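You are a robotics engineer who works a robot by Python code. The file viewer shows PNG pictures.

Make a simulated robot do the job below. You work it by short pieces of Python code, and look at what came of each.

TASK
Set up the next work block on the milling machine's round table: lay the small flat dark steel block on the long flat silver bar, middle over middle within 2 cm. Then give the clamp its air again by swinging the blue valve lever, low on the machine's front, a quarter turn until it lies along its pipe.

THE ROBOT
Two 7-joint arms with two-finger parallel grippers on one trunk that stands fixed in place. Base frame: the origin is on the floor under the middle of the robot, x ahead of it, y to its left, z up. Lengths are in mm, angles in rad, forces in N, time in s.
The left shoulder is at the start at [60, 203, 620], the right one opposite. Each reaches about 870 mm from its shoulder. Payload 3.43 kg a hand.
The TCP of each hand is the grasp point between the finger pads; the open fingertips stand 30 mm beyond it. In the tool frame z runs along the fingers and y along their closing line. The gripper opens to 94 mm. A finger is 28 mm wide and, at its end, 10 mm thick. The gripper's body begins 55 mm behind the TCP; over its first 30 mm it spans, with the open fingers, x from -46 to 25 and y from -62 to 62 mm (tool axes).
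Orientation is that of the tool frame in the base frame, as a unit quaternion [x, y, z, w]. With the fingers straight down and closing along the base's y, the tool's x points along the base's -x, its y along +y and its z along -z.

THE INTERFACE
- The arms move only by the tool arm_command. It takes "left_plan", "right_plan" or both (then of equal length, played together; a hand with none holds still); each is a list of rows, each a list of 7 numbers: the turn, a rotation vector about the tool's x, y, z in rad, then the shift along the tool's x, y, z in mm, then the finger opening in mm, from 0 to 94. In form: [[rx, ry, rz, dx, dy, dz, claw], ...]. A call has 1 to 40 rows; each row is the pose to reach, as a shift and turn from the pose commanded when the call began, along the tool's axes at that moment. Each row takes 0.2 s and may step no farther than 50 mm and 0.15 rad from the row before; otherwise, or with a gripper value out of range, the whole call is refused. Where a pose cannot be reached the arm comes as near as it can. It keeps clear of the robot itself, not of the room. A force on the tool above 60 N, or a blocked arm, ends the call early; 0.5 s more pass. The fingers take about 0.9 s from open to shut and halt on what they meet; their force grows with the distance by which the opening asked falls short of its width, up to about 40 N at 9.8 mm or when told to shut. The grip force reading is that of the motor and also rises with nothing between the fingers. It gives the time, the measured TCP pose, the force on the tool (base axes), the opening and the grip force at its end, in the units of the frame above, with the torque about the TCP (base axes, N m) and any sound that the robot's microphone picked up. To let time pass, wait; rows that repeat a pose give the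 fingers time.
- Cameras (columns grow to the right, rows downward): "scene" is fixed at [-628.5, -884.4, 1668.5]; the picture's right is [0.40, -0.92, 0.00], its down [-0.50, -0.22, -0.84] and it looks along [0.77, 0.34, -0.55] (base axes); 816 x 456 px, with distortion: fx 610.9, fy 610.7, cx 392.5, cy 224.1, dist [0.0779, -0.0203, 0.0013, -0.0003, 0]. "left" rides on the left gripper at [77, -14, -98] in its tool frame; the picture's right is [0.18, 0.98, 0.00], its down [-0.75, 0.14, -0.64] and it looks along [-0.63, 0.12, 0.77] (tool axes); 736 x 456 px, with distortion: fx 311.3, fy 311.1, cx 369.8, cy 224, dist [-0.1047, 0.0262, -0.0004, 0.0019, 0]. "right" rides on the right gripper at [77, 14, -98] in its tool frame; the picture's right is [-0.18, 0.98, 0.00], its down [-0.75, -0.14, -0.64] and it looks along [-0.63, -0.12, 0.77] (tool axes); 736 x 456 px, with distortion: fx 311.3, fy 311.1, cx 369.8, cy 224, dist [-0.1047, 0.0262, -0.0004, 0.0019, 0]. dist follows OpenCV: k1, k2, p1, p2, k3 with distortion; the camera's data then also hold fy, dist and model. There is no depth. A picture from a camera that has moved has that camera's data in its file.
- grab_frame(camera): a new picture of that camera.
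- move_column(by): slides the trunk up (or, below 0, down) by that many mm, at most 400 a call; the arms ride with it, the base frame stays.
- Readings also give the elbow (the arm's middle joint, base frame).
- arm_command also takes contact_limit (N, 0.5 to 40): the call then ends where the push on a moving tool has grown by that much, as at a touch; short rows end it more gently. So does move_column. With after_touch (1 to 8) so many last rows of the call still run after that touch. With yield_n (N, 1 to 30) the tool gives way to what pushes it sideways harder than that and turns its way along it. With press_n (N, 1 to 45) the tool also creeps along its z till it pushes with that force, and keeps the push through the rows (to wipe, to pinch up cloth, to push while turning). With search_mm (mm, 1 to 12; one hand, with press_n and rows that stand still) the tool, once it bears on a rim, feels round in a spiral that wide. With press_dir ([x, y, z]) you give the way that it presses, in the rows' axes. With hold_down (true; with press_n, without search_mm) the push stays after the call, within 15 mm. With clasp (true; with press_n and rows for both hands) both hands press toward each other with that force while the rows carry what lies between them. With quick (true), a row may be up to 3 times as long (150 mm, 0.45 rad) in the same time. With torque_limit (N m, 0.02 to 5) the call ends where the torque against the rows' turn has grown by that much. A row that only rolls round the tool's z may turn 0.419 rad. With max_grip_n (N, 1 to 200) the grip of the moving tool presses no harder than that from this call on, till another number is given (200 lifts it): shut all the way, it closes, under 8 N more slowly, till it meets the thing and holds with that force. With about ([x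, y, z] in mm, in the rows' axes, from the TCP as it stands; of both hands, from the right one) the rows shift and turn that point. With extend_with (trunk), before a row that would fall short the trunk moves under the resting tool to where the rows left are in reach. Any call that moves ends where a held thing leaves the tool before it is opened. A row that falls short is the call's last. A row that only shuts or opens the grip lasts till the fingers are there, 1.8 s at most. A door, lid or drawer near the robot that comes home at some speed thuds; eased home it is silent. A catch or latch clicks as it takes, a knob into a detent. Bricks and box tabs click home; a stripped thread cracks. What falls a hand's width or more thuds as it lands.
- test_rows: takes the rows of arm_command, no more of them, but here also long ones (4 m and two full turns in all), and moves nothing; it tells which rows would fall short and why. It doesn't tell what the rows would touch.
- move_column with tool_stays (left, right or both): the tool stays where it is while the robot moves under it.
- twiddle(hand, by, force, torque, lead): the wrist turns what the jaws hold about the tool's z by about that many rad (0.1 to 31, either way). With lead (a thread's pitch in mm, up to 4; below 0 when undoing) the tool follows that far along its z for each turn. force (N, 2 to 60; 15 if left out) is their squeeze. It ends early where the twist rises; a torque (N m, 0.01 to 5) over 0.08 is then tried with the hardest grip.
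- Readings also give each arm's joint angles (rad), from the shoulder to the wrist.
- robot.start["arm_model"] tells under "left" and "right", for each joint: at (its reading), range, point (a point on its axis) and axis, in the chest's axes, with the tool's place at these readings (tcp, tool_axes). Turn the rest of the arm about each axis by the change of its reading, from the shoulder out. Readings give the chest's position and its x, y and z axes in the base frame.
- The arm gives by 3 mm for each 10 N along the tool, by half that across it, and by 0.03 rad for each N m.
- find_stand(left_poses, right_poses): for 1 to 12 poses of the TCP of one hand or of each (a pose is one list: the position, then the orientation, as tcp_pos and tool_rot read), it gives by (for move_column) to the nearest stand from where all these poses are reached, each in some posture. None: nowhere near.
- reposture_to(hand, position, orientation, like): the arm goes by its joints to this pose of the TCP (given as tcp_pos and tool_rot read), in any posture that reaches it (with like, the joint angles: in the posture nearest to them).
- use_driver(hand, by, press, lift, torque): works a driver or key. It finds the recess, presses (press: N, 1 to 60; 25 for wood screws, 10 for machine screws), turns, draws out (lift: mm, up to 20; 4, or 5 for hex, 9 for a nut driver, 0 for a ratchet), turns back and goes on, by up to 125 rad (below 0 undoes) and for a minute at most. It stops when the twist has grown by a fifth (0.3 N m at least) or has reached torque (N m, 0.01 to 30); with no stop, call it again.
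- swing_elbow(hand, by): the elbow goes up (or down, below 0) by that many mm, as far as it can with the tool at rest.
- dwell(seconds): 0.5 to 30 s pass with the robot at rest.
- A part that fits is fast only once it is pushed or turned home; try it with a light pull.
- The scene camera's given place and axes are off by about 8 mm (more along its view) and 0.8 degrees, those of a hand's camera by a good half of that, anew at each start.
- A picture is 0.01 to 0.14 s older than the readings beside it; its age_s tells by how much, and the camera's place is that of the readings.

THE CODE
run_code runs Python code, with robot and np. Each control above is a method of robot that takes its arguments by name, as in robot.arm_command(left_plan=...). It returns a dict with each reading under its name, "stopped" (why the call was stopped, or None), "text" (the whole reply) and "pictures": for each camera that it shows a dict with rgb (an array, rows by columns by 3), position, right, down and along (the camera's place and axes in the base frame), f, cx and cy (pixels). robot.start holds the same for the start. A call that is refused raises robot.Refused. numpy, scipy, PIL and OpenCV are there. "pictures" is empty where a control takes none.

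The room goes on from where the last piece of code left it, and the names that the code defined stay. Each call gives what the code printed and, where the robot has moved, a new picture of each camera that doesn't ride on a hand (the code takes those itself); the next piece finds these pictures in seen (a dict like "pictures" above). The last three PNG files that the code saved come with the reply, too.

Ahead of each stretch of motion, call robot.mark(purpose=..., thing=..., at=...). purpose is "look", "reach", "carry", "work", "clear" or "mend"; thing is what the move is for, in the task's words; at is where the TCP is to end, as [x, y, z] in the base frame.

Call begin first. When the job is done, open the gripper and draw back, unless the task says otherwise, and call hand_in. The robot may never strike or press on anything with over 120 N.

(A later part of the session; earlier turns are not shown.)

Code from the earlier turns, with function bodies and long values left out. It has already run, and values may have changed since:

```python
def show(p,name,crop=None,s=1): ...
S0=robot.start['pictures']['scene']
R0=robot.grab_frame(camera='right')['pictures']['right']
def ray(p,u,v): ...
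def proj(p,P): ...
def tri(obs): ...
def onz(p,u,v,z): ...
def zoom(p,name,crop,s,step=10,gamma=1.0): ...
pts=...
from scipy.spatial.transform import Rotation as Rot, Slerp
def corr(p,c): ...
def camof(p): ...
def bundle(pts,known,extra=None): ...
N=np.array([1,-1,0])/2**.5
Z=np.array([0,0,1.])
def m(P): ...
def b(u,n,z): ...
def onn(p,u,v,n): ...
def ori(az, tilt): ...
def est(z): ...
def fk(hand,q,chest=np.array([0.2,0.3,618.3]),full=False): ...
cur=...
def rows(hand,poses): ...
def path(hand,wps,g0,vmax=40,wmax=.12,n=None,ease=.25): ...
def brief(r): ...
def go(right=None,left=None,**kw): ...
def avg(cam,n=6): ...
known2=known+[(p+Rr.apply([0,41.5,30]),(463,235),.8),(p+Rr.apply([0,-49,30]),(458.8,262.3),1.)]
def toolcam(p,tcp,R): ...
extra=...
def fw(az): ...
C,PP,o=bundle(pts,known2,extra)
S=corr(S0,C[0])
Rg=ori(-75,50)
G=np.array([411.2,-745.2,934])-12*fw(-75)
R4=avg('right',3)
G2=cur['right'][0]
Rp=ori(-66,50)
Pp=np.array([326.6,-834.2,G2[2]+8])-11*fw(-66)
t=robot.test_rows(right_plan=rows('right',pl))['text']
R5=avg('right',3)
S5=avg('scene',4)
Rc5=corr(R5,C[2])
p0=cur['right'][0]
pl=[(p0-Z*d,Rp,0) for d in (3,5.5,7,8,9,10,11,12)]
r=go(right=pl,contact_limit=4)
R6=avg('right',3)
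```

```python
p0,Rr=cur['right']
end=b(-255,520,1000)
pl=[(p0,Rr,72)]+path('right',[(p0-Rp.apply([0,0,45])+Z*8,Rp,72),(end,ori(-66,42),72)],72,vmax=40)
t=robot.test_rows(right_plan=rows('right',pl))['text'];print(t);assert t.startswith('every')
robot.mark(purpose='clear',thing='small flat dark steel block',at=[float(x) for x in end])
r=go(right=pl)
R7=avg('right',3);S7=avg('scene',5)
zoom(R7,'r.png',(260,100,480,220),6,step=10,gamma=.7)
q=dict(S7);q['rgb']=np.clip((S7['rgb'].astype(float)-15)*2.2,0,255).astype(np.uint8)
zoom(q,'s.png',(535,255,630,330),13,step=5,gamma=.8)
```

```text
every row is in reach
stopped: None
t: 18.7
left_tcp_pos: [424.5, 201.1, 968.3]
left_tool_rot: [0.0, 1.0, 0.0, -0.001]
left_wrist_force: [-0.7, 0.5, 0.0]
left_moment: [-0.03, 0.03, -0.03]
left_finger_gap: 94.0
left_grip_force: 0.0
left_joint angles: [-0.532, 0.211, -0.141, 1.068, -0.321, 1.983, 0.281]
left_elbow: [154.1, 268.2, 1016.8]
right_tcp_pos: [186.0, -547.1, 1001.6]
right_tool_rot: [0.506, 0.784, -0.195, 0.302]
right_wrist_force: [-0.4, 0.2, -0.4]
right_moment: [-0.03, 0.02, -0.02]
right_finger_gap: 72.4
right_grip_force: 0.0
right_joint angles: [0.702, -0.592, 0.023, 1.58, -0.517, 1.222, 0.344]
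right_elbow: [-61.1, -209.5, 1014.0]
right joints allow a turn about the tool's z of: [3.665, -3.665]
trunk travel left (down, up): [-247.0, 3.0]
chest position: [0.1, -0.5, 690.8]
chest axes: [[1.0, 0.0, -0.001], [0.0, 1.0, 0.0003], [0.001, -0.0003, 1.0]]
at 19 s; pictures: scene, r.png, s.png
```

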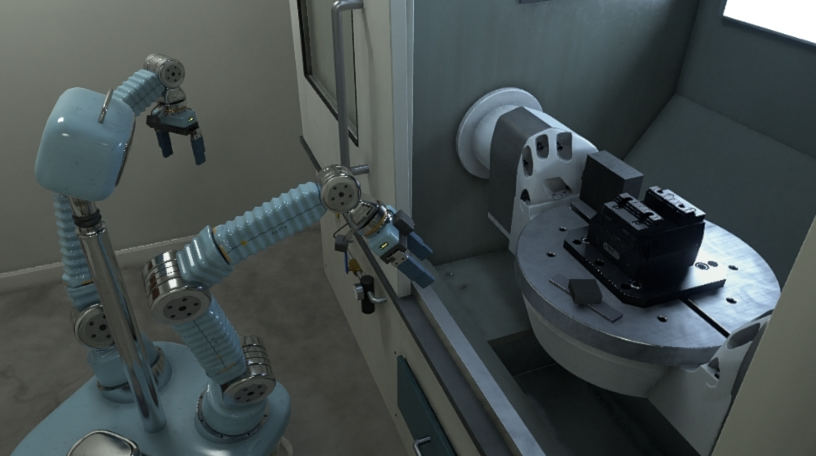

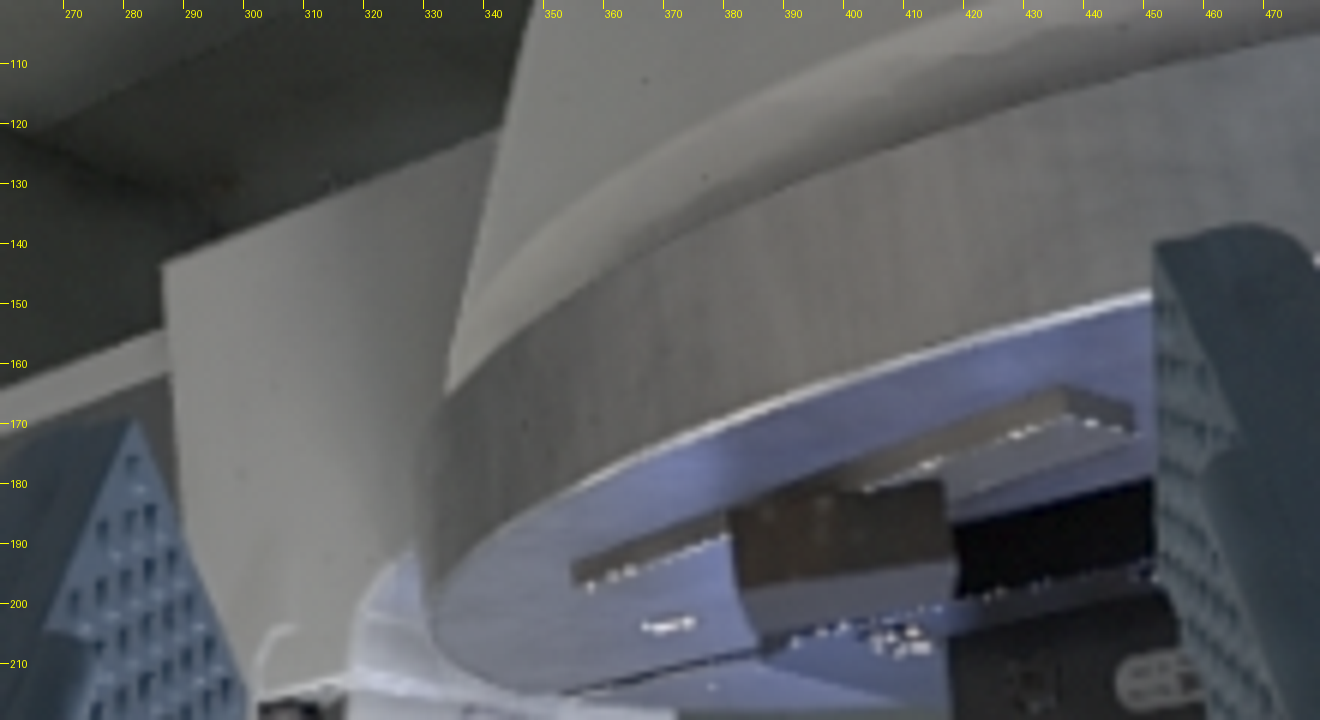

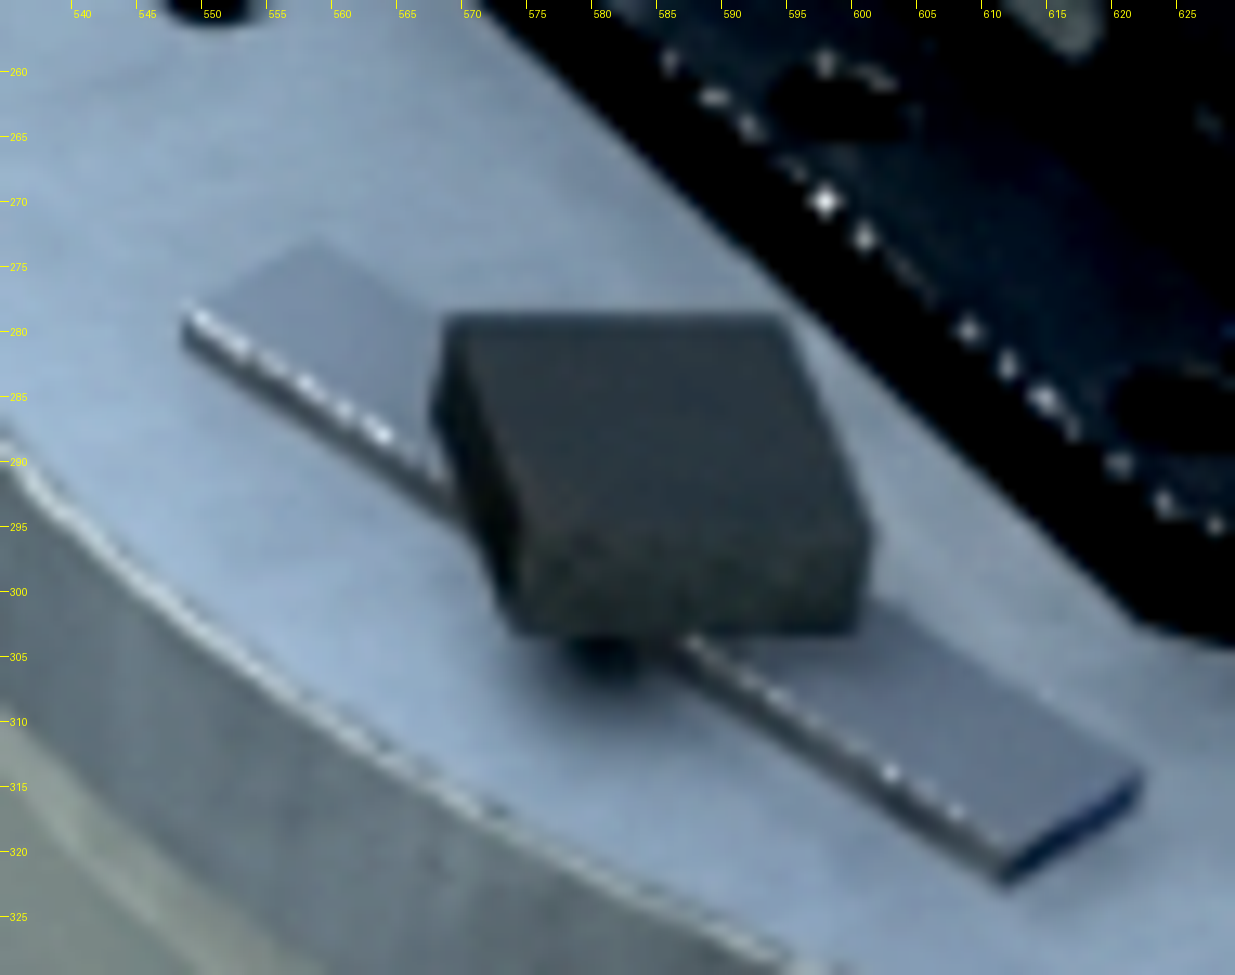

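```python
bc=np.mean([onz(S,*uv,928) for uv in[(568.8,278.7),(594.6,278.7),(601.8,295.3),(574.6,295.3)]],0)
rc=np.mean([onz(S,*uv,908) for uv in[(548.7,278),(611.9,320.2),(622.5,313.5),(558.7,272.5)]],0)
print(bc,rc,np.linalg.norm((bc-rc)[:2]))
for k in('lever_top','lever_bot','gauge','body_near','pipeL_wall','pipeR_wall'):print(k,m(PP[k]))
print('estop',m(onn(S,330,202,560)))
cur['left']=(np.array(r['left_tcp_pos']),Rot.from_quat(r['left_tool_rot']))
PIV=b(318.5,533,563)
def vpose(ang,tilt=90,rad=50,n=513,piv=None):
    piv=PIV if piv is None else piv
    Q=Rot.from_rotvec(-N*np.radians(ang))
    return piv+Q.apply(Z*rad)+N*(n-piv@N),Q*ori(-45,tilt)
print(m(vpose(90)[0]))
for tilt in (90,80,70):
    pre=b(318.5,450,618)
    pl=path('left',[(b(365,350,720),ori(-32,tilt*.72),70),(pre,ori(-45,tilt),50)],94)
    print(tilt,len(pl),robot.test_rows(left_plan=rows('left',pl+[(*vpose(a,tilt),20) for a in(0,15,30,45,60,75,90)]+[(vpose(90,tilt,n=400)[0],vpose(90,tilt)[1],50)]))['text'])
    print('  other way',robot.test_rows(left_plan=rows('left',pl+[(*vpose(-a,tilt),20) for a in(0,15,30,45,60,75,90)]))['text'])
```

```text
[ 326.  -833.3  928. ] [ 326.7 -834.7  908. ] 1.4770385719076826
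lever_top [319.4 536.9 636.1]
lever_bot [319.3 535.5 550.4]
gauge [209.5 529.1 561.9]
body_near [291.4 565.2 561.4]
pipeL_wall [457.7 599.9 564.8]
pipeR_wall [148.4 601.4 563.8]
estop [559.9 560.  653.2]
[368.5 513.  563. ]
90 20 left hand would fall short: row 18, 19, 20, 21, 22, 23, 24, 25, 26, 27, 28 (row 18: joint 2, 5 at its end (1 is at the shoulder); short by 9.0 mm and 0.035 rad; another posture of the arm reaches the last pose; with extend_with the robot looks for a place from which the rows are in reach)
  other way left hand would fall short: row 18, 19, 20, 21, 22, 23, 24, 25, 26, 27 (row 18: joint 2, 5 at its end (1 is at the shoulder); short by 9.0 mm and 0.035 rad; another posture of the arm reaches the last pose; with extend_with the robot looks for a place from which the rows are in reach)
80 18 every row is in reach
  other way every row is in reach
70 17 every row is in reach
  other way every row is in reach
at 19 s; pictures: scene
```

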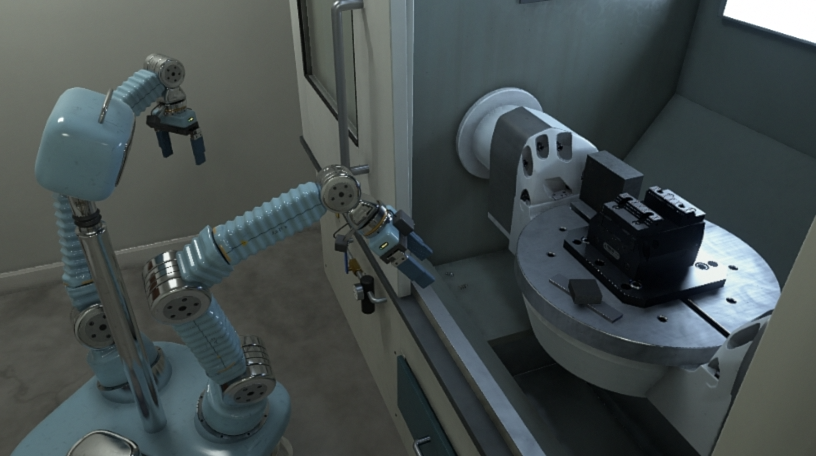

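```python
TILT=72;PIV=b(319,535,562)
g,Rv=vpose(0,TILT,rad=60,n=517)
pre=g-Rv.apply([0,0,60])
pl=path('left',[(b(365,350,735),ori(-32,TILT*.7),66),(pre,Rv,46)],94)
t=robot.test_rows(left_plan=rows('left',pl+[(*vpose(a,TILT,60,517),20) for a in(0,15,30,45,60,75,93)]))['text'];print(t);assert t.startswith('every')
robot.mark(purpose='reach',thing='blue valve lever',at=[float(x) for x in g])
r=go(left=pl);print(pre)
L1=avg('left',3)
zoom(L1,'l.png',(0,0,736,456),2,step=50,gamma=.7)
```

```text
every row is in reach
stopped: None
t: 23.7
left_tcp_pos: [548.8, -97.3, 645.0]
left_tool_rot: [0.311, 0.747, -0.224, 0.543]
left_wrist_force: [0.8, 0.1, 0.0]
left_moment: [-0.03, -0.02, -0.01]
left_finger_gap: 45.2
left_grip_force: 0.1
left_joint angles: [-1.124, 0.918, -0.871, 2.122, -0.552, -0.956, 0.572]
left_elbow: [209.6, 35.4, 956.0]
right_tcp_pos: [186.8, -548.5, 1002.1]
right_tool_rot: [0.506, 0.784, -0.195, 0.301]
right_wrist_force: [-0.3, 0.6, 0.4]
right_moment: [0.02, -0.03, 0.03]
right_finger_gap: 72.4
right_grip_force: 0.0
right_joint angles: [0.702, -0.593, 0.024, 1.581, -0.515, 1.222, 0.344]
right_elbow: [-64.1, -208.5, 1015.6]
left joints allow a turn about the tool's z of: [2.443, -5.585]
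trunk travel left (down, up): [-247.0, 3.0]
chest position: [1.3, -0.8, 690.3]
chest axes: [[1.0, 0.0, -0.0012], [0.0, 1.0, 0.0012], [0.0012, -0.0012, 1.0]]
[550.8 -99.7 640.5]
at 24 s; pictures: scene, l.png
```

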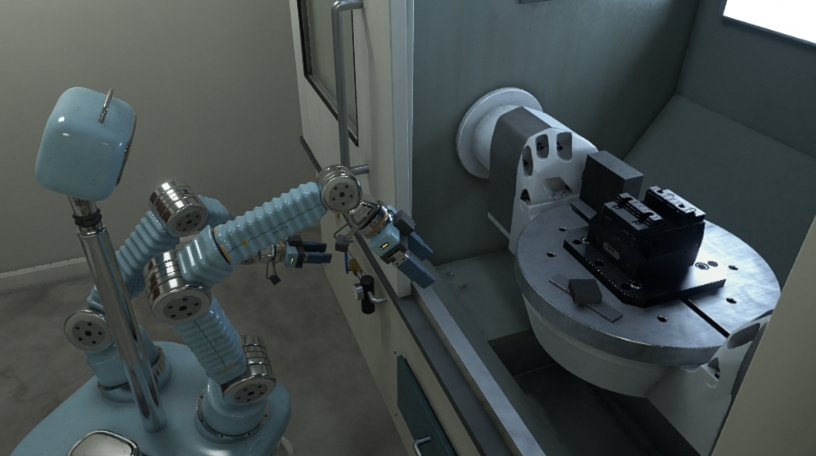

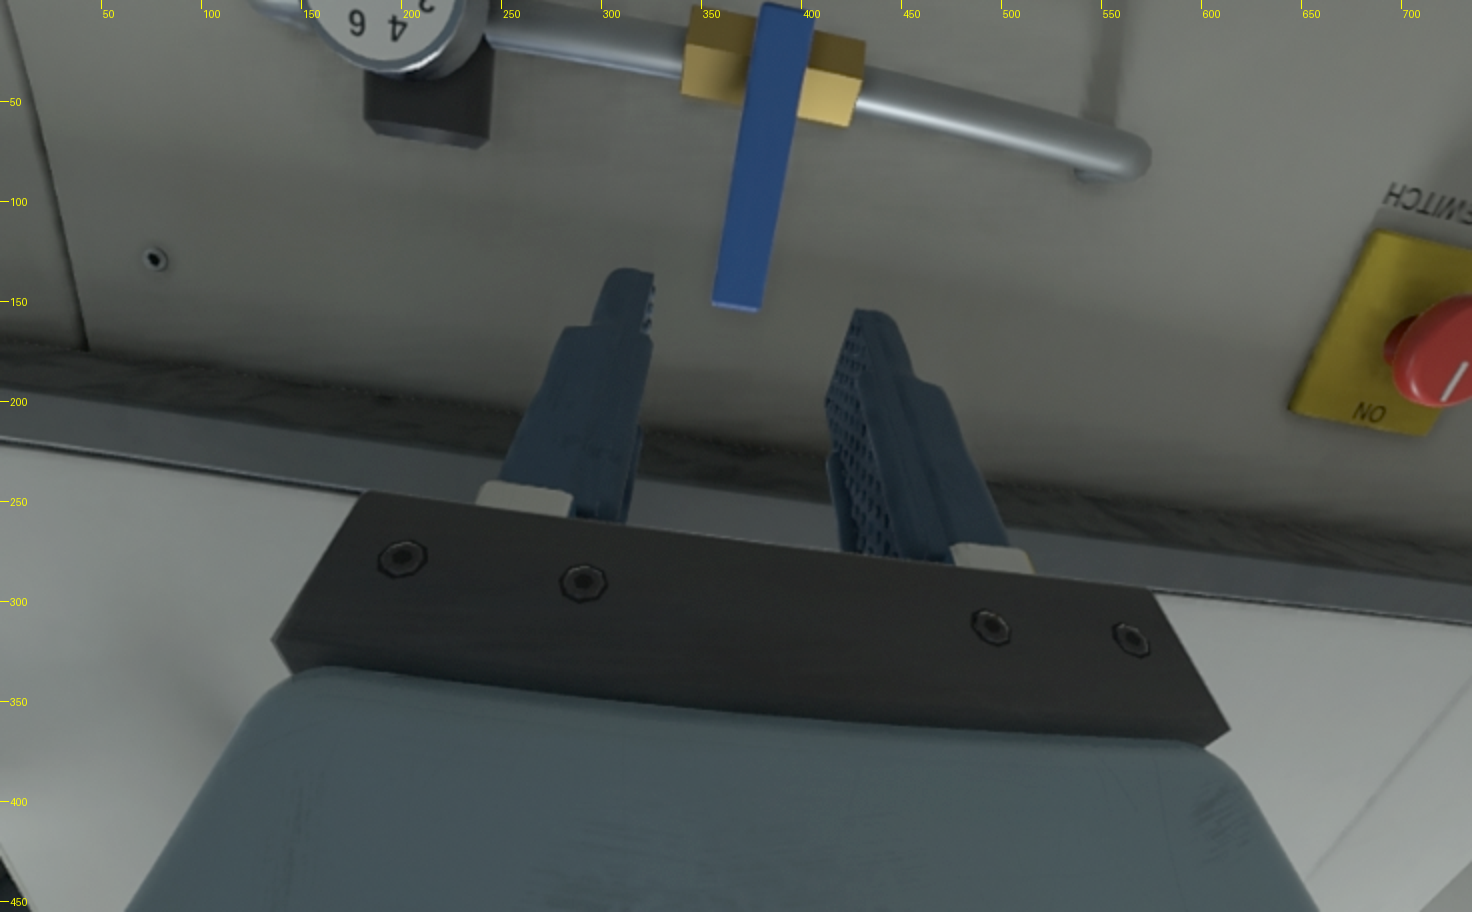

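```python
zoom(L1,'l.png',(320,0,460,170),7,step=10,gamma=.7)
Lc1=corr(L1,C[1]);print(proj(Lc1,[PP['lever_top'],PP['lever_bot'],PP['pipeL_wall']]))
pts['lever_top'].append((L1,367.7,152.3));pts['lever_bot'].append((L1,393.5,5))
pts['pipeL_wall'].append((L1,545,82))
pts['screw']=[(L1,76.5,128.8),(R0,280,94.5)]
print(m(tri([(corr(L1,C[1]),76.5,128.8),(corr(R0,C[2]),280,94.5)])[0]))
del pts['screw']
C,PP,o=bundle(pts,known2,extra);S=corr(S0,C[0]);Lc1=corr(L1,C[1])
print(o.cost,np.degrees(C[:,:3]).round(2).tolist(),C[:,3:])
for k in('lever_top','lever_bot','gauge','body_near','pipeL_wall','pipeR_wall'):print(k,m(PP[k]))
nl=m(PP['lever_top'])[1]
print([m(onn(Lc1,*uv,nl-2.5)) for uv in[(355.5,150.5),(380,153.5),(379.5,3),(407,9)]])
print([m(onn(Lc1,*uv,nl+29)) for uv in[(250,13),(338,26),(432,44.5),(530,67)]])
print('switch',m(onn(Lc1,698,178,570)),m(onn(Lc1,644,204,595)))
```

```text
[[368.9 156.3]
 [395.9   6.1]
 [545.5  87.8]]
[112.2 525.1 641.9]
42.96080093089071 [[-0.11, -0.82, 0.03], [-0.36, -0.25, -0.06], [-0.53, -0.06, -0.11]] [[ -8.5   8.4 -14.7]
 [ -1.3   2.5  -0.3]
 [  0.3  -3.    6.7]]
lever_top [318.8 538.  634.2]
lever_bot [318.5 535.8 550. ]
gauge [208.9 529.4 560.7]
body_near [290.8 565.8 560.2]
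pipeL_wall [458.2 602.  561. ]
pipeR_wall [147.6 601.8 562.9]
[array([310.7, 535.5, 633.8]), array([326.3, 535.5, 633.1]), array([310.5, 535.5, 550.6]), array([326.2, 535.5, 550.6])]
[array([230.4, 567. , 561.5]), array([287.5, 567. , 560.3]), array([350.7, 567. , 559.9]), array([422.9, 567. , 559.3])]
switch [611.4 570.  608.4] [598.5 595.  643.7]
at 24 s; pictures: l.png
```

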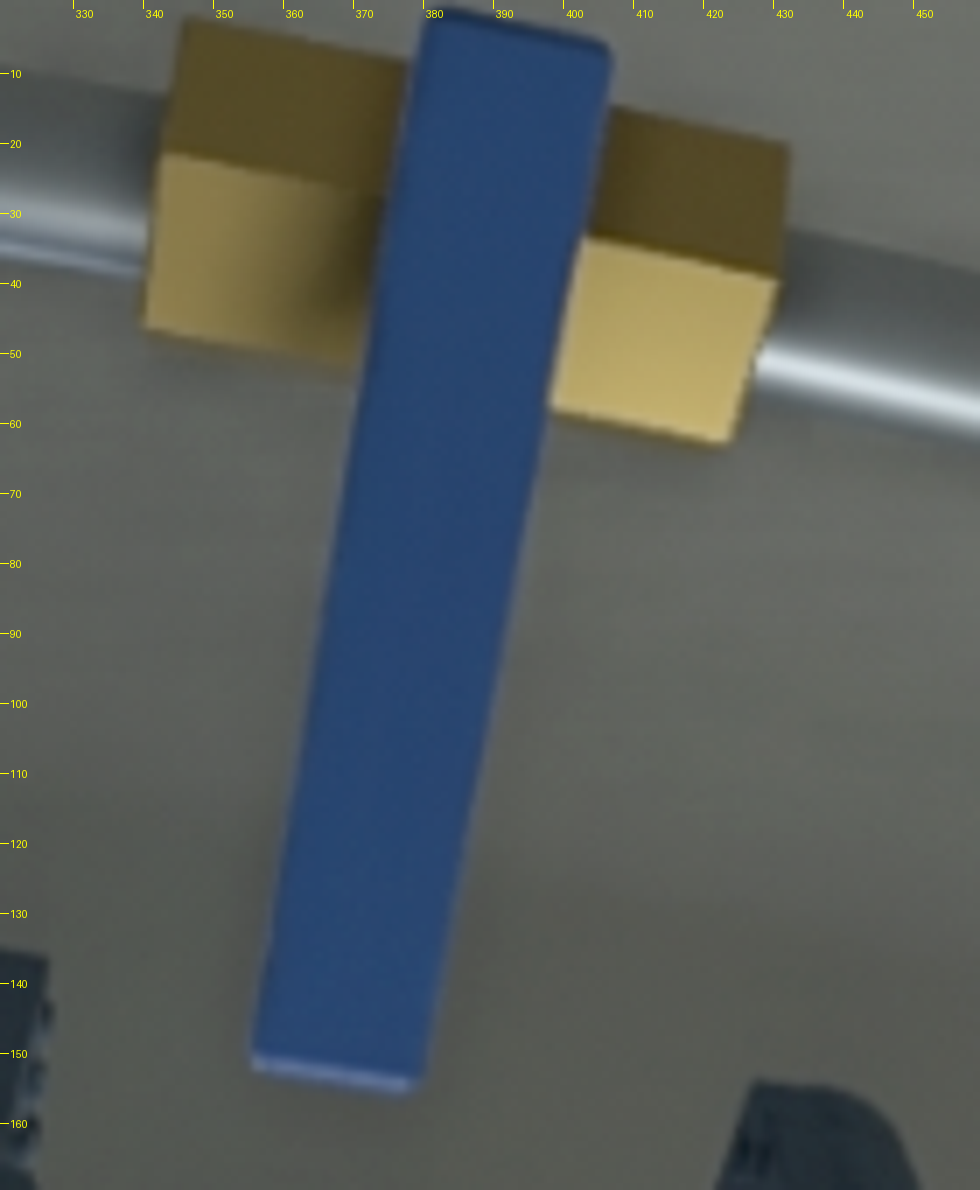

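```python
PIV=b(318.5,537,560.5)
cur['left']=(0.25*cur['left'][0]+0.75*np.array(r['left_tcp_pos']),cur['left'][1])
g,Rv=vpose(0,TILT,rad=61,n=518.5)
pl=path('left',[(g,Rv,36)],46,n=5,ease=.4)+[(g,Rv,0)]
r=go(left=pl);print(m(g),m(r['left_tcp_pos']))
L2=avg('left',3)
zoom(L2,'l.png',(220,0,540,280),4,step=20,gamma=.7)
S8=avg('scene',3);zoom(S8,'s.png',(290,215,400,320),9,gamma=.7)
```

```text
stopped: None
t: 25.5
left_tcp_pos: [593.9, -141.2, 620.1]
left_tool_rot: [0.308, 0.748, -0.224, 0.544]
left_wrist_force: [1.6, 1.6, 0.6]
left_moment: [0.02, -0.02, -0.02]
left_finger_gap: 15.6
left_grip_force: 39.5
left_joint angles: [-1.065, 1.063, -0.808, 1.899, -0.501, -0.881, 0.634]
left_elbow: [235.3, 8.0, 916.6]
right_tcp_pos: [186.9, -548.4, 1002.1]
right_tool_rot: [0.506, 0.784, -0.195, 0.301]
right_wrist_force: [0.5, -0.2, 0.1]
right_moment: [0.01, 0.0, -0.02]
right_finger_gap: 72.4
right_grip_force: 0.1
right_joint angles: [0.702, -0.592, 0.024, 1.578, -0.515, 1.223, 0.344]
right_elbow: [-62.3, -209.4, 1014.7]
left joints allow a turn about the tool's z of: [2.618, -5.585]
trunk travel left (down, up): [-247.0, 3.0]
chest position: [1.2, -0.1, 690.3]
chest axes: [[1.0, 0.0, -0.0014], [0.0, 1.0, 0.0014], [0.0014, -0.0014, 1.0]]
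[318.5 518.5 621.5] [320.1 519.8 620.1]
at 26 s; pictures: scene, l.png, s.png
```

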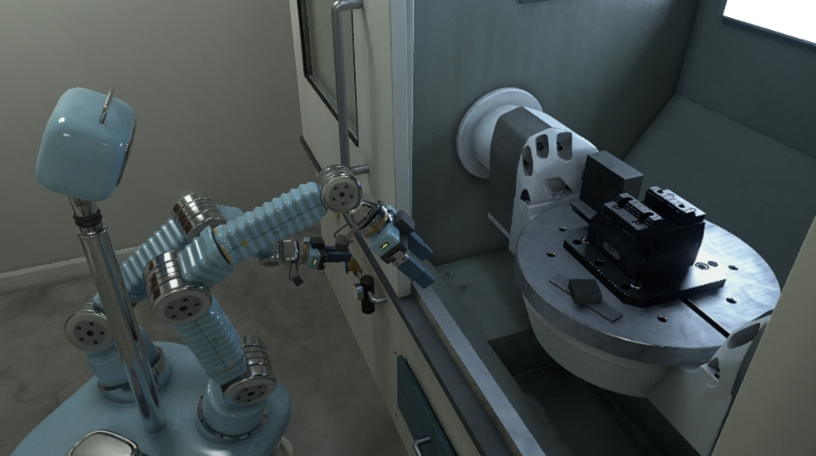

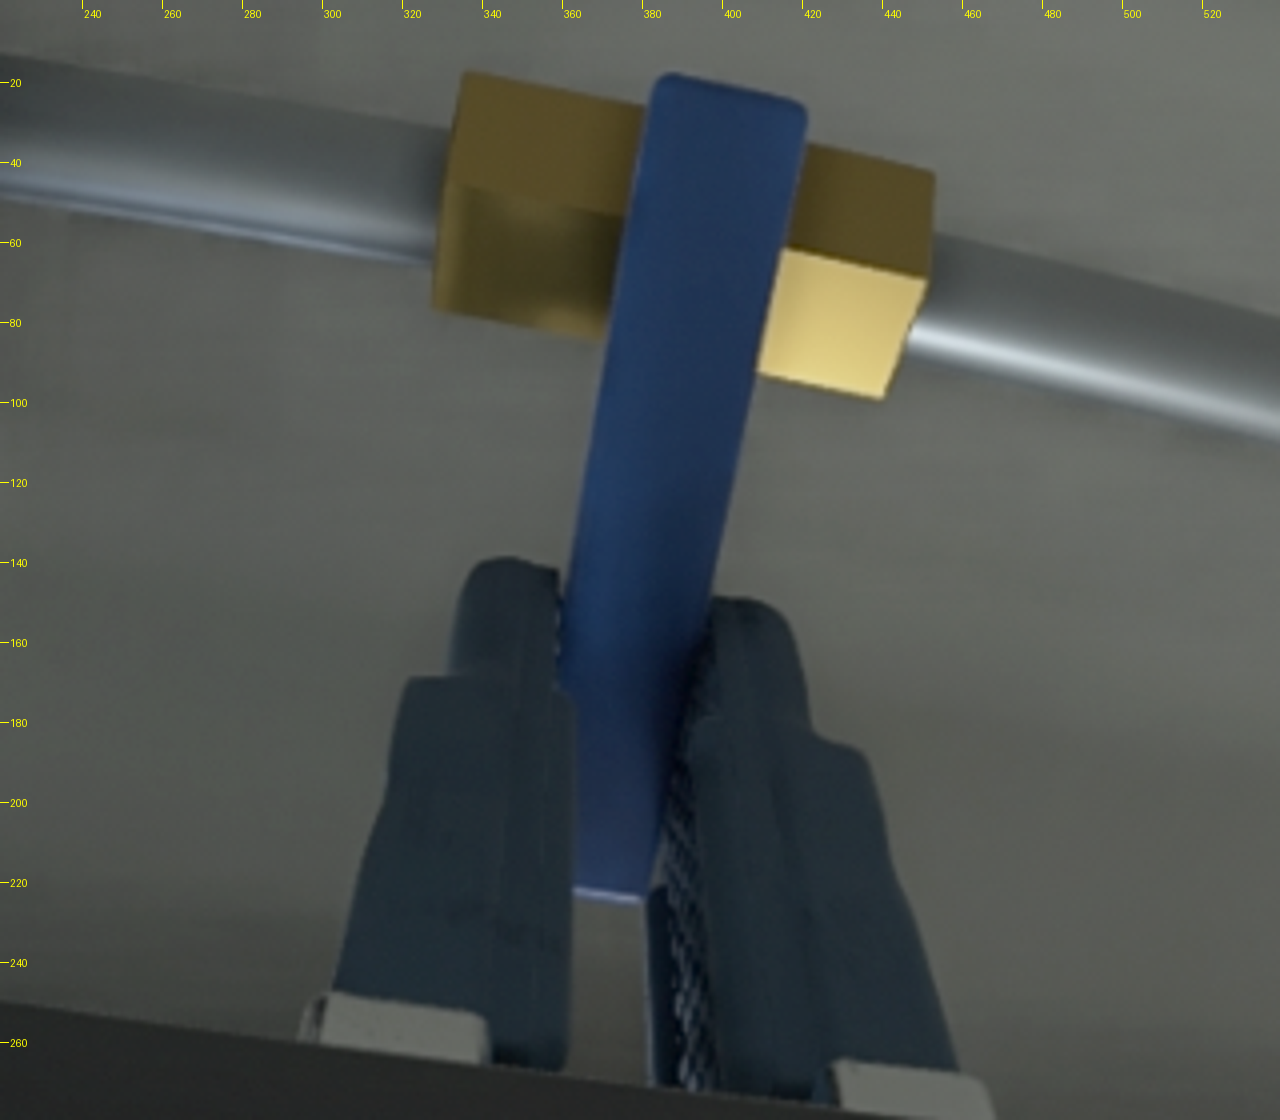

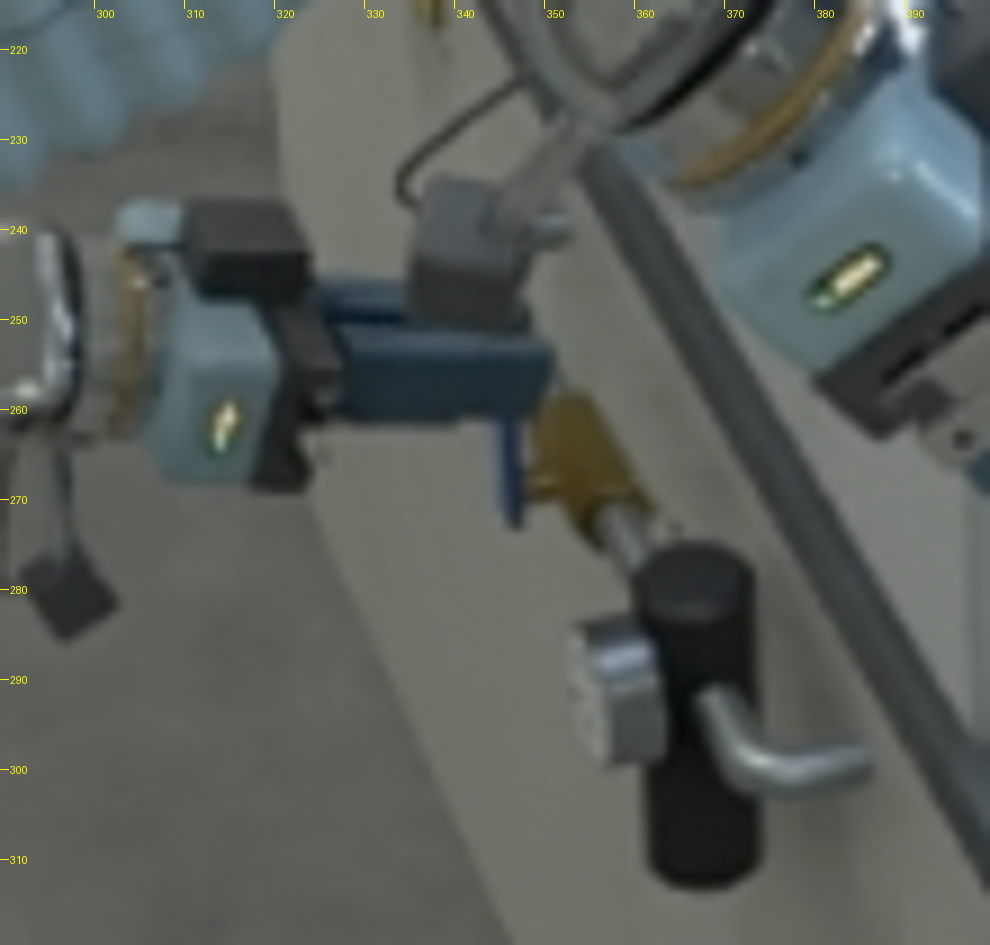

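```python
PIV=b(319.7,537,560.5)
cur['left']=vpose(0,TILT,59.8,519.6)
angs=[2,6,12,19,26,33,40,47,54,61,68,75,81,86,89,90]
pl=[(*vpose(a,TILT,59.8,519.6),0) for a in angs]
t=robot.test_rows(left_plan=rows('left',pl))['text'];print(t);assert t.startswith('every')
robot.mark(purpose='work',thing='blue valve lever',at=[float(x) for x in pl[-1][0]])
r=go(left=pl,contact_limit=22)
print(m(pl[-1][0]),m(r['left_tcp_pos']),'turned',np.degrees((Rot.from_quat(r['left_tool_rot'])*Rv.inv()).as_rotvec()@-N))
L3=avg('left',3)
zoom(L3,'l.png',(0,0,736,456),2,step=50,gamma=.7)
S9=avg('scene',3);zoom(S9,'s.png',(290,215,400,320),9,gamma=.7)
```

```text
every row is in reach
stopped: stopped in row 5 (left hand): the force on the tool changed by as much as was asked; the commanded pose now lies on the row's line, as far along as the tool got
t: 27.1
left_tcp_pos: [595.3, -139.5, 619.9]
left_tool_rot: [0.282, 0.757, -0.274, 0.521]
left_wrist_force: [-4.8, -1.6, 1.3]
left_moment: [0.86, -0.94, 0.14]
left_finger_gap: 18.5
left_grip_force: 39.7
left_joint angles: [-0.981, 1.025, -0.735, 1.88, -0.585, -0.892, 0.716]
left_elbow: [252.5, 32.1, 919.9]
right_tcp_pos: [186.9, -548.3, 1002.1]
right_tool_rot: [0.507, 0.784, -0.195, 0.301]
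right_wrist_force: [-0.7, -0.2, -0.1]
right_moment: [0.01, -0.01, 0.0]
right_finger_gap: 72.4
right_grip_force: 0.1
right_joint angles: [0.702, -0.592, 0.026, 1.578, -0.515, 1.225, 0.344]
right_elbow: [-61.7, -208.3, 1012.5]
left joints allow a turn about the tool's z of: [4.887, -5.585]
trunk travel left (down, up): [-247.0, 3.0]
chest position: [0.9, -0.2, 690.4]
chest axes: [[1.0, 0.0004, -0.0008], [-0.0004, 1.0, 0.0016], [0.0008, -0.0016, 1.0]]
stopped in row 5 (left hand): the force on the tool changed by as much as was asked; the commanded pose now lies on the row's line, as far along as the tool got
[379.5 519.6 560.5] [322.3 519.6 619.9] turned 6.955766503618751
at 27 s; pictures: scene, l.png, s.png
```

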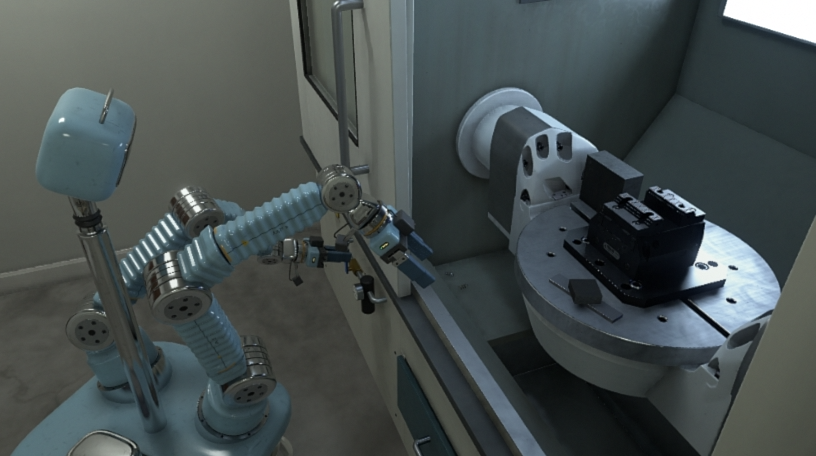

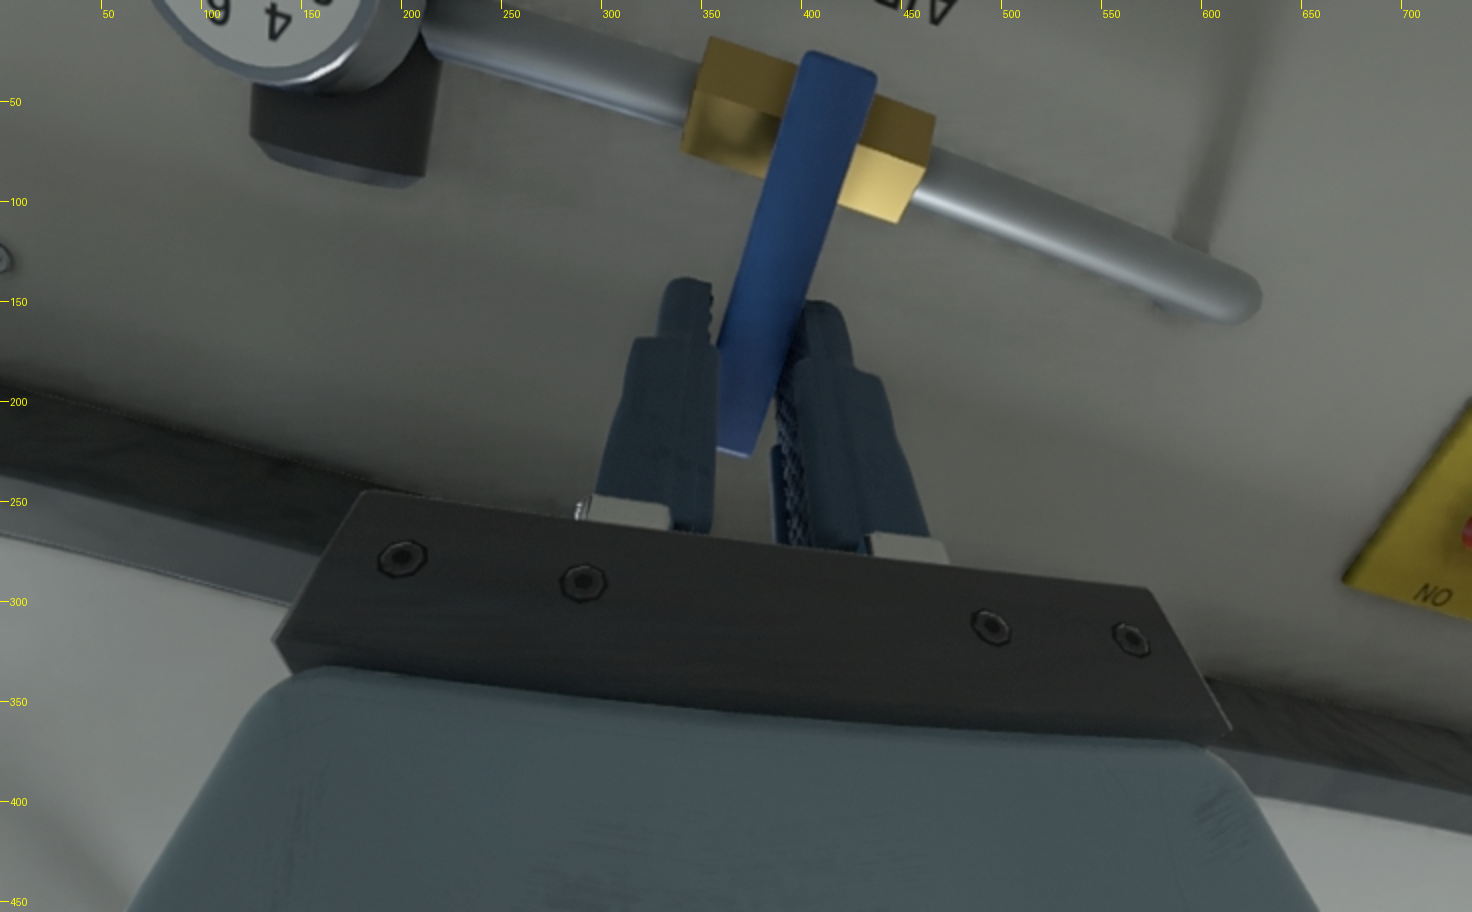

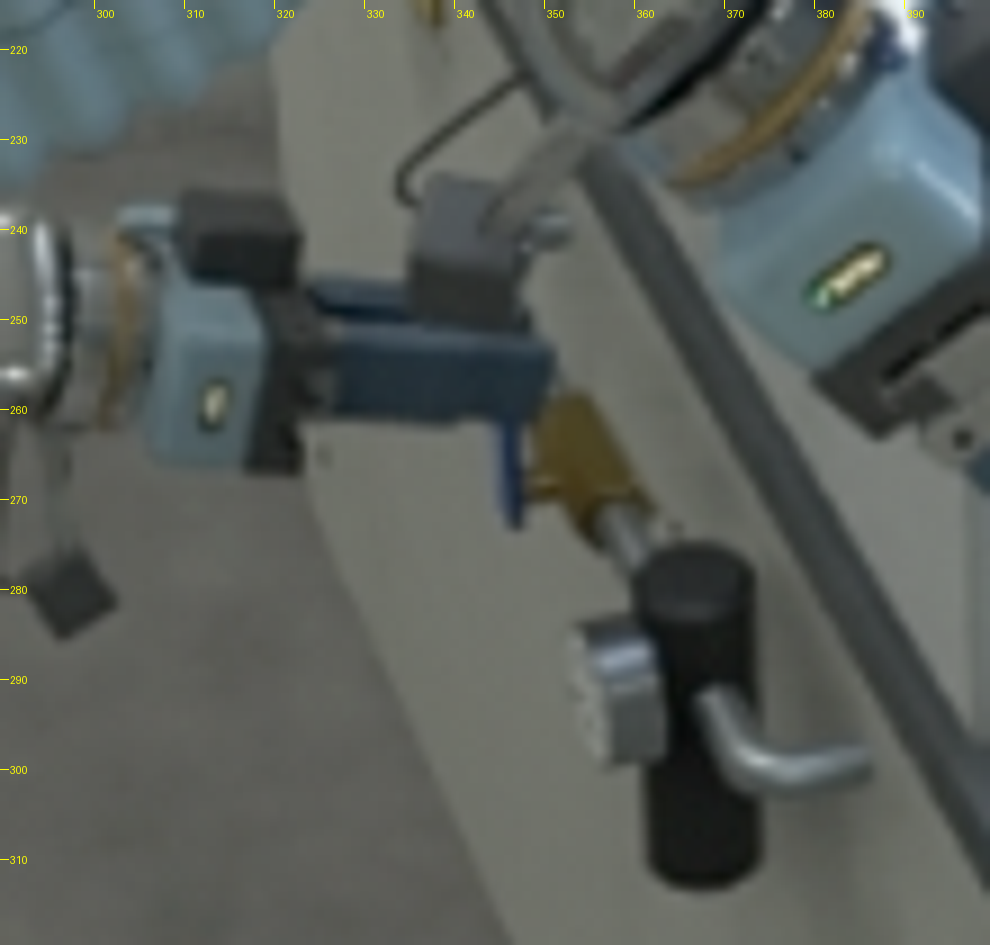

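```python
Lc3=corr(L3,C[1]);rim=np.array([m(onn(Lc3,*uv,529)) for uv in[(76,0),(100,28),(135,42),(170,27),(188,0)]]);print(rim)
gap=min(np.hypot(rim[:,0]-319.7,rim[:,2]-560.5).min(),319.7-209-np.hypot(rim[:,0]-209,rim[:,2]-560.7).max());print('pivot to gauge rim',gap)
assert gap>80
cur['left']=(vpose(3.7,TILT,59.8,519.6)[0],vpose(8,TILT,59.8,519.6)[1])
angs=[0,-4,-10,-17,-24,-31,-38,-45,-52,-59,-66,-73,-80,-85,-88,-90]
pl=[(*vpose(a,TILT,59.8,519.6),0) for a in angs]
t=robot.test_rows(left_plan=rows('left',pl))['text'];print(t);assert t.startswith('every')
robot.mark(purpose='work',thing='blue valve lever',at=[float(x) for x in pl[-1][0]])
r=go(left=pl,contact_limit=24)
print(m(pl[-1][0]),m(r['left_tcp_pos']),'turned',np.degrees((Rot.from_quat(r['left_tool_rot'])*Rv.inv()).as_rotvec()@-N))
L4=avg('left',3)
zoom(L4,'l.png',(0,0,736,456),2,step=50,gamma=.7)
S9=avg('scene',3);zoom(S9,'s.png',(290,215,400,320),9,gamma=.7)
```

```text
[[193.  529.  573.9]
 [201.6 529.  580.8]
 [215.1 529.  582.2]
 [228.  529.  573.7]
 [233.6 529.  563. ]]
pivot to gauge rim 85.9996645113737
every row is in reach
stopped: None
t: 32.1
left_tcp_pos: [551.6, -182.5, 561.1]
left_tool_rot: [0.599, 0.377, 0.362, 0.607]
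left_wrist_force: [5.9, 5.8, 3.9]
left_moment: [-0.03, -0.13, 0.28]
left_finger_gap: 16.0
left_grip_force: 39.8
left_joint angles: [-1.431, 1.588, -0.902, 1.902, 0.48, -1.025, -0.922]
left_elbow: [136.3, -121.2, 781.6]
right_tcp_pos: [186.7, -548.3, 1002.3]
right_tool_rot: [0.507, 0.784, -0.194, 0.3]
right_wrist_force: [0.2, 0.1, 0.3]
right_moment: [-0.02, 0.0, 0.02]
right_finger_gap: 72.4
right_grip_force: 0.1
right_joint angles: [0.702, -0.592, 0.024, 1.578, -0.515, 1.225, 0.344]
right_elbow: [-64.0, -208.1, 1013.5]
left joints allow a turn about the tool's z of: [0.0, -6.283]
trunk travel left (down, up): [-247.0, 3.0]
chest position: [1.0, -0.2, 690.5]
chest axes: [[1.0, 0.0, -0.0012], [0.0, 1.0, 0.0014], [0.0012, -0.0014, 1.0]]
[259.9 519.6 560.5] [261.  519.1 561.1] turned -88.6667814367088
at 32 s; pictures: scene, l.png, s.png
```

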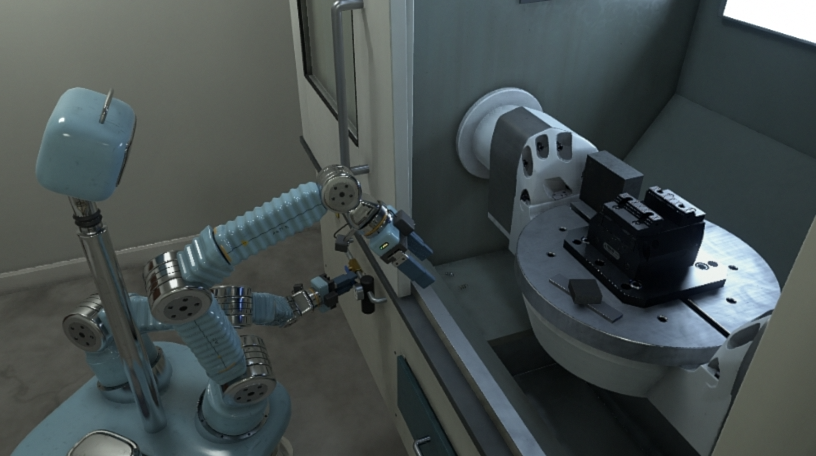

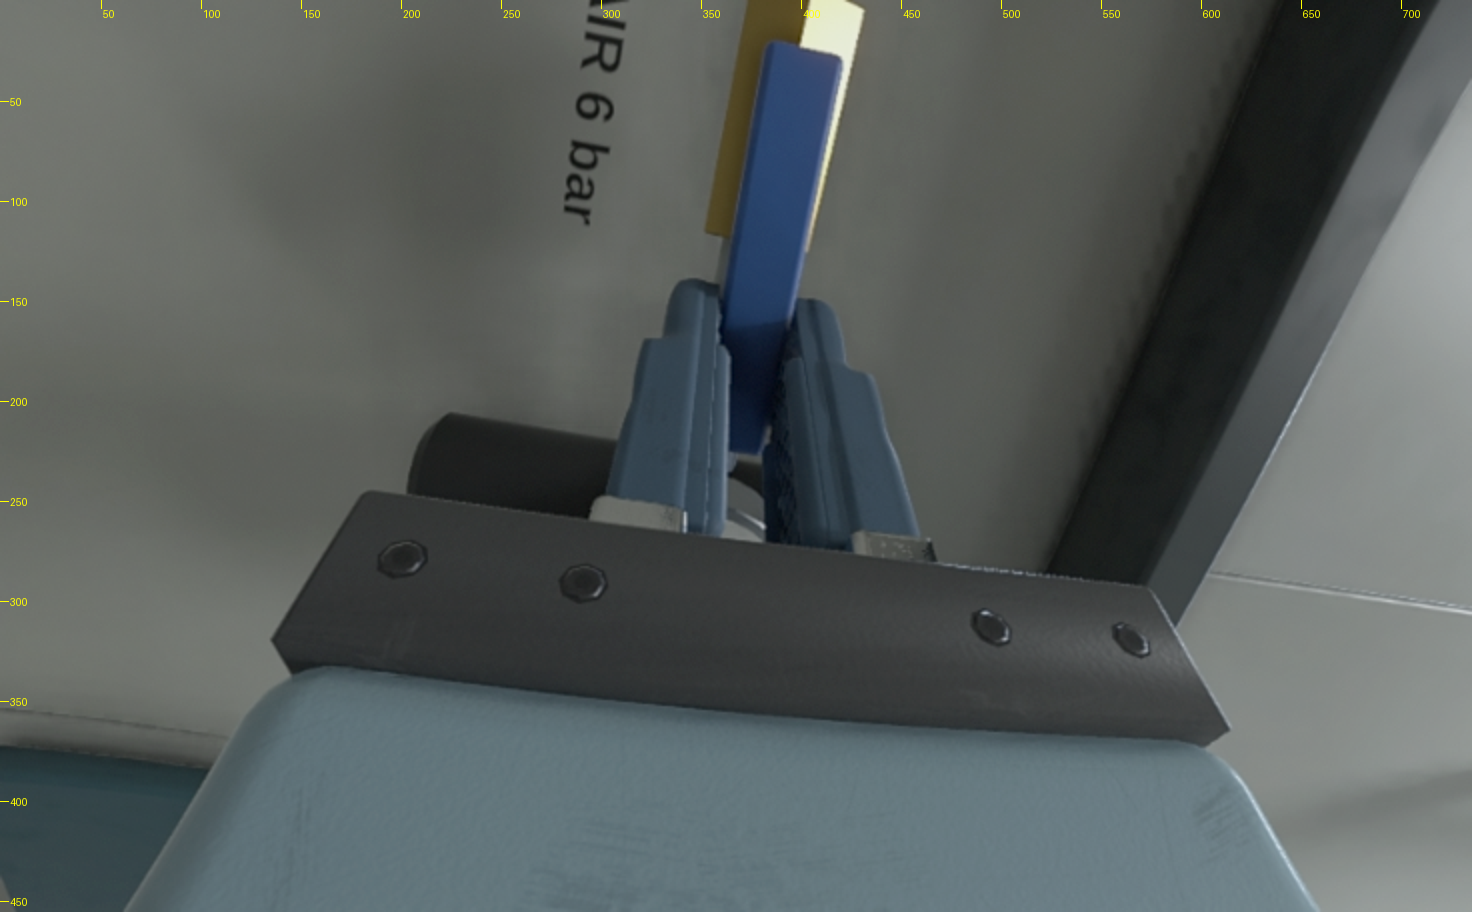

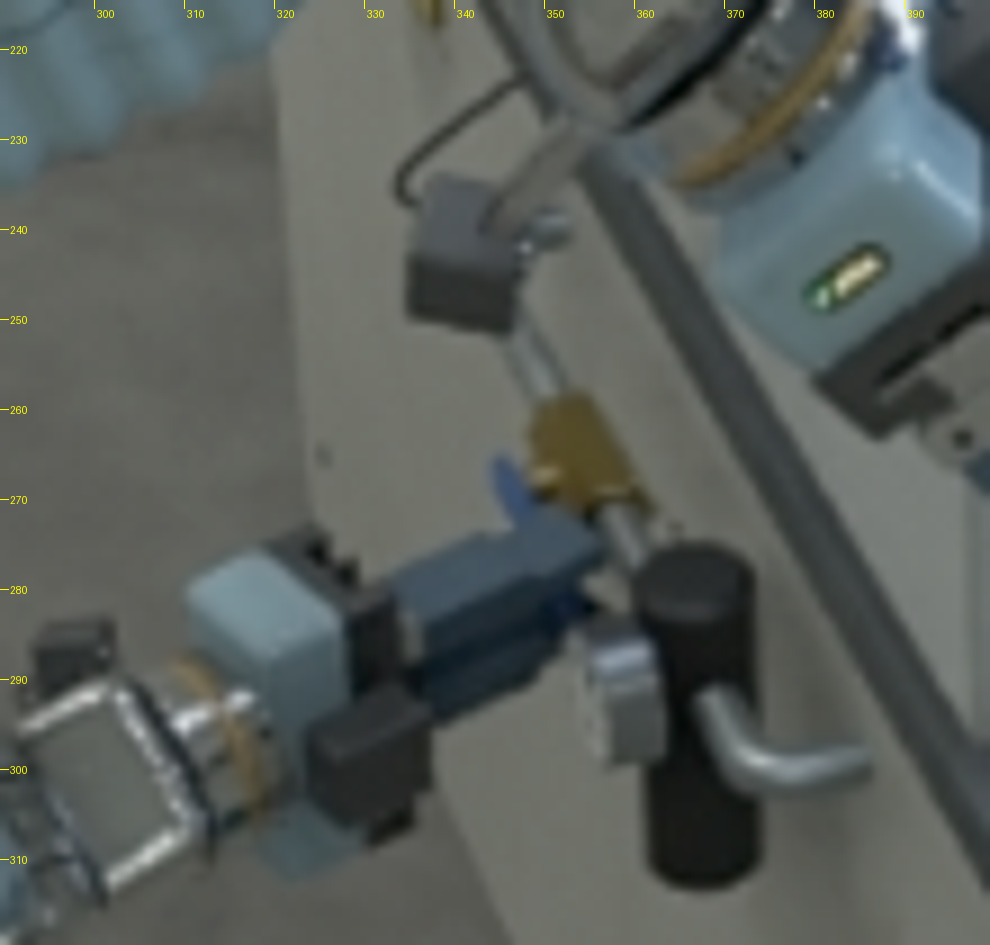

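```python
Lc4=corr(L4,C[1]);a=L4['rgb'].astype(int)
blue=(a[...,2]-a[...,0]>25);yel=(a[...,0]-a[...,2]>18)
mid=[];be=[]
for v in range(35,135,5):
    us=np.where(blue[v,340:440])[0]+340
    mid.append((m(onn(Lc4,us.min()-.5,v,535))+m(onn(Lc4,us.max()+.5,v,535)))/2)
for v in range(5,110,5):
    us=np.where(yel[v,330:440])[0]+330;be.append(m(onn(Lc4,us.min()-.5,v,560)))
for n_,P in(('lever',np.array(mid)),('body',np.array(be))):print(n_,np.degrees(np.arctan(np.polyfit(P[:,0],P[:,2],1)[0])).round(2),P[0],P[-1])
p0,R0_=cur['left']
for end,Re in((b(330,400,650),vpose(-45,TILT)[1]),(b(320,410,620),vpose(-55,TILT)[1]),(b(350,380,720),vpose(-15,60)[1])):
    pl=[(p0,R0_,44)]+path('left',[(p0-N*40,R0_,44),(end,Re,60)],44,vmax=35)
    print(len(pl),robot.test_rows(left_plan=rows('left',pl))['text'])
```

```text
lever -1.47 [327.7 535.  559.9] [290.4 535.  561. ]
body 0.26 [342.  560.  547.2] [297.4 560.  546.9]
12 every row is in reach
10 every row is in reach
18 every row is in reach
at 32 s; pictures: scene
```

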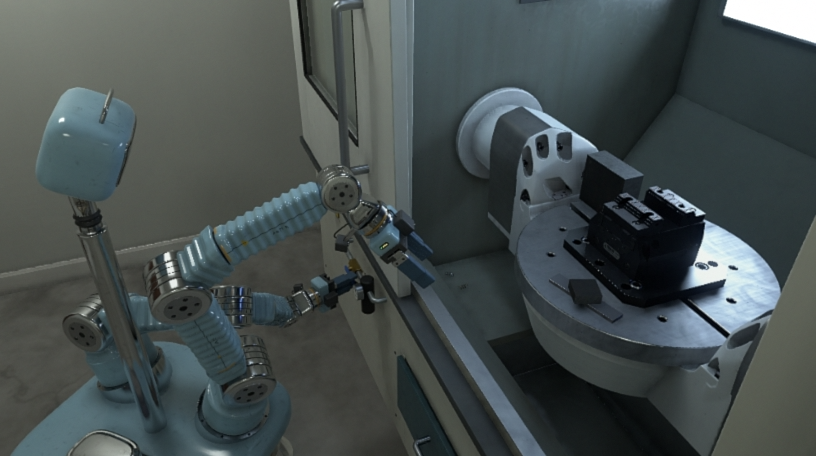

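```python
end=b(325,385,620);Re=vpose(-50,TILT)[1]
pl=[(p0,R0_,44)]+path('left',[(p0-N*40,R0_,50),(end,Re,80)],44,vmax=35)
t=robot.test_rows(left_plan=rows('left',pl))['text'];print(t);assert t.startswith('every')
robot.mark(purpose='clear',thing='blue valve lever',at=[float(x) for x in end])
r=go(left=pl)
L5=avg('left',3)
zoom(L5,'l.png',(0,0,736,456),2,step=50,gamma=.7)
S10=avg('scene',3);zoom(S10,'s.png',(300,140,740,350),3.5,step=20,gamma=.7)
```

```text
every row is in reach
stopped: None
t: 35.4
left_tcp_pos: [502.4, -41.1, 618.4]
left_tool_rot: [0.51, 0.584, 0.103, 0.624]
left_wrist_force: [-0.1, 0.0, -1.0]
left_moment: [-0.01, 0.0, 0.05]
left_finger_gap: 79.1
left_grip_force: 0.0
left_joint angles: [-1.269, 1.063, -0.948, 2.409, -0.127, -1.243, -0.354]
left_elbow: [179.7, -14.8, 929.1]
right_tcp_pos: [186.8, -548.4, 1002.3]
right_tool_rot: [0.507, 0.784, -0.194, 0.3]
right_wrist_force: [0.3, -0.4, 0.8]
right_moment: [0.01, 0.02, 0.02]
right_finger_gap: 72.4
right_grip_force: 0.0
right_joint angles: [0.702, -0.592, 0.026, 1.576, -0.515, 1.225, 0.344]
right_elbow: [-62.7, -210.3, 1016.3]
left joints allow a turn about the tool's z of: [1.222, -6.109]
trunk travel left (down, up): [-247.0, 3.0]
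chest position: [0.9, -0.1, 690.4]
chest axes: [[1.0, 0.0, -0.001], [0.0, 1.0, 0.0013], [0.001, -0.0013, 1.0]]
at 35 s; pictures: scene, l.png, s.png
```

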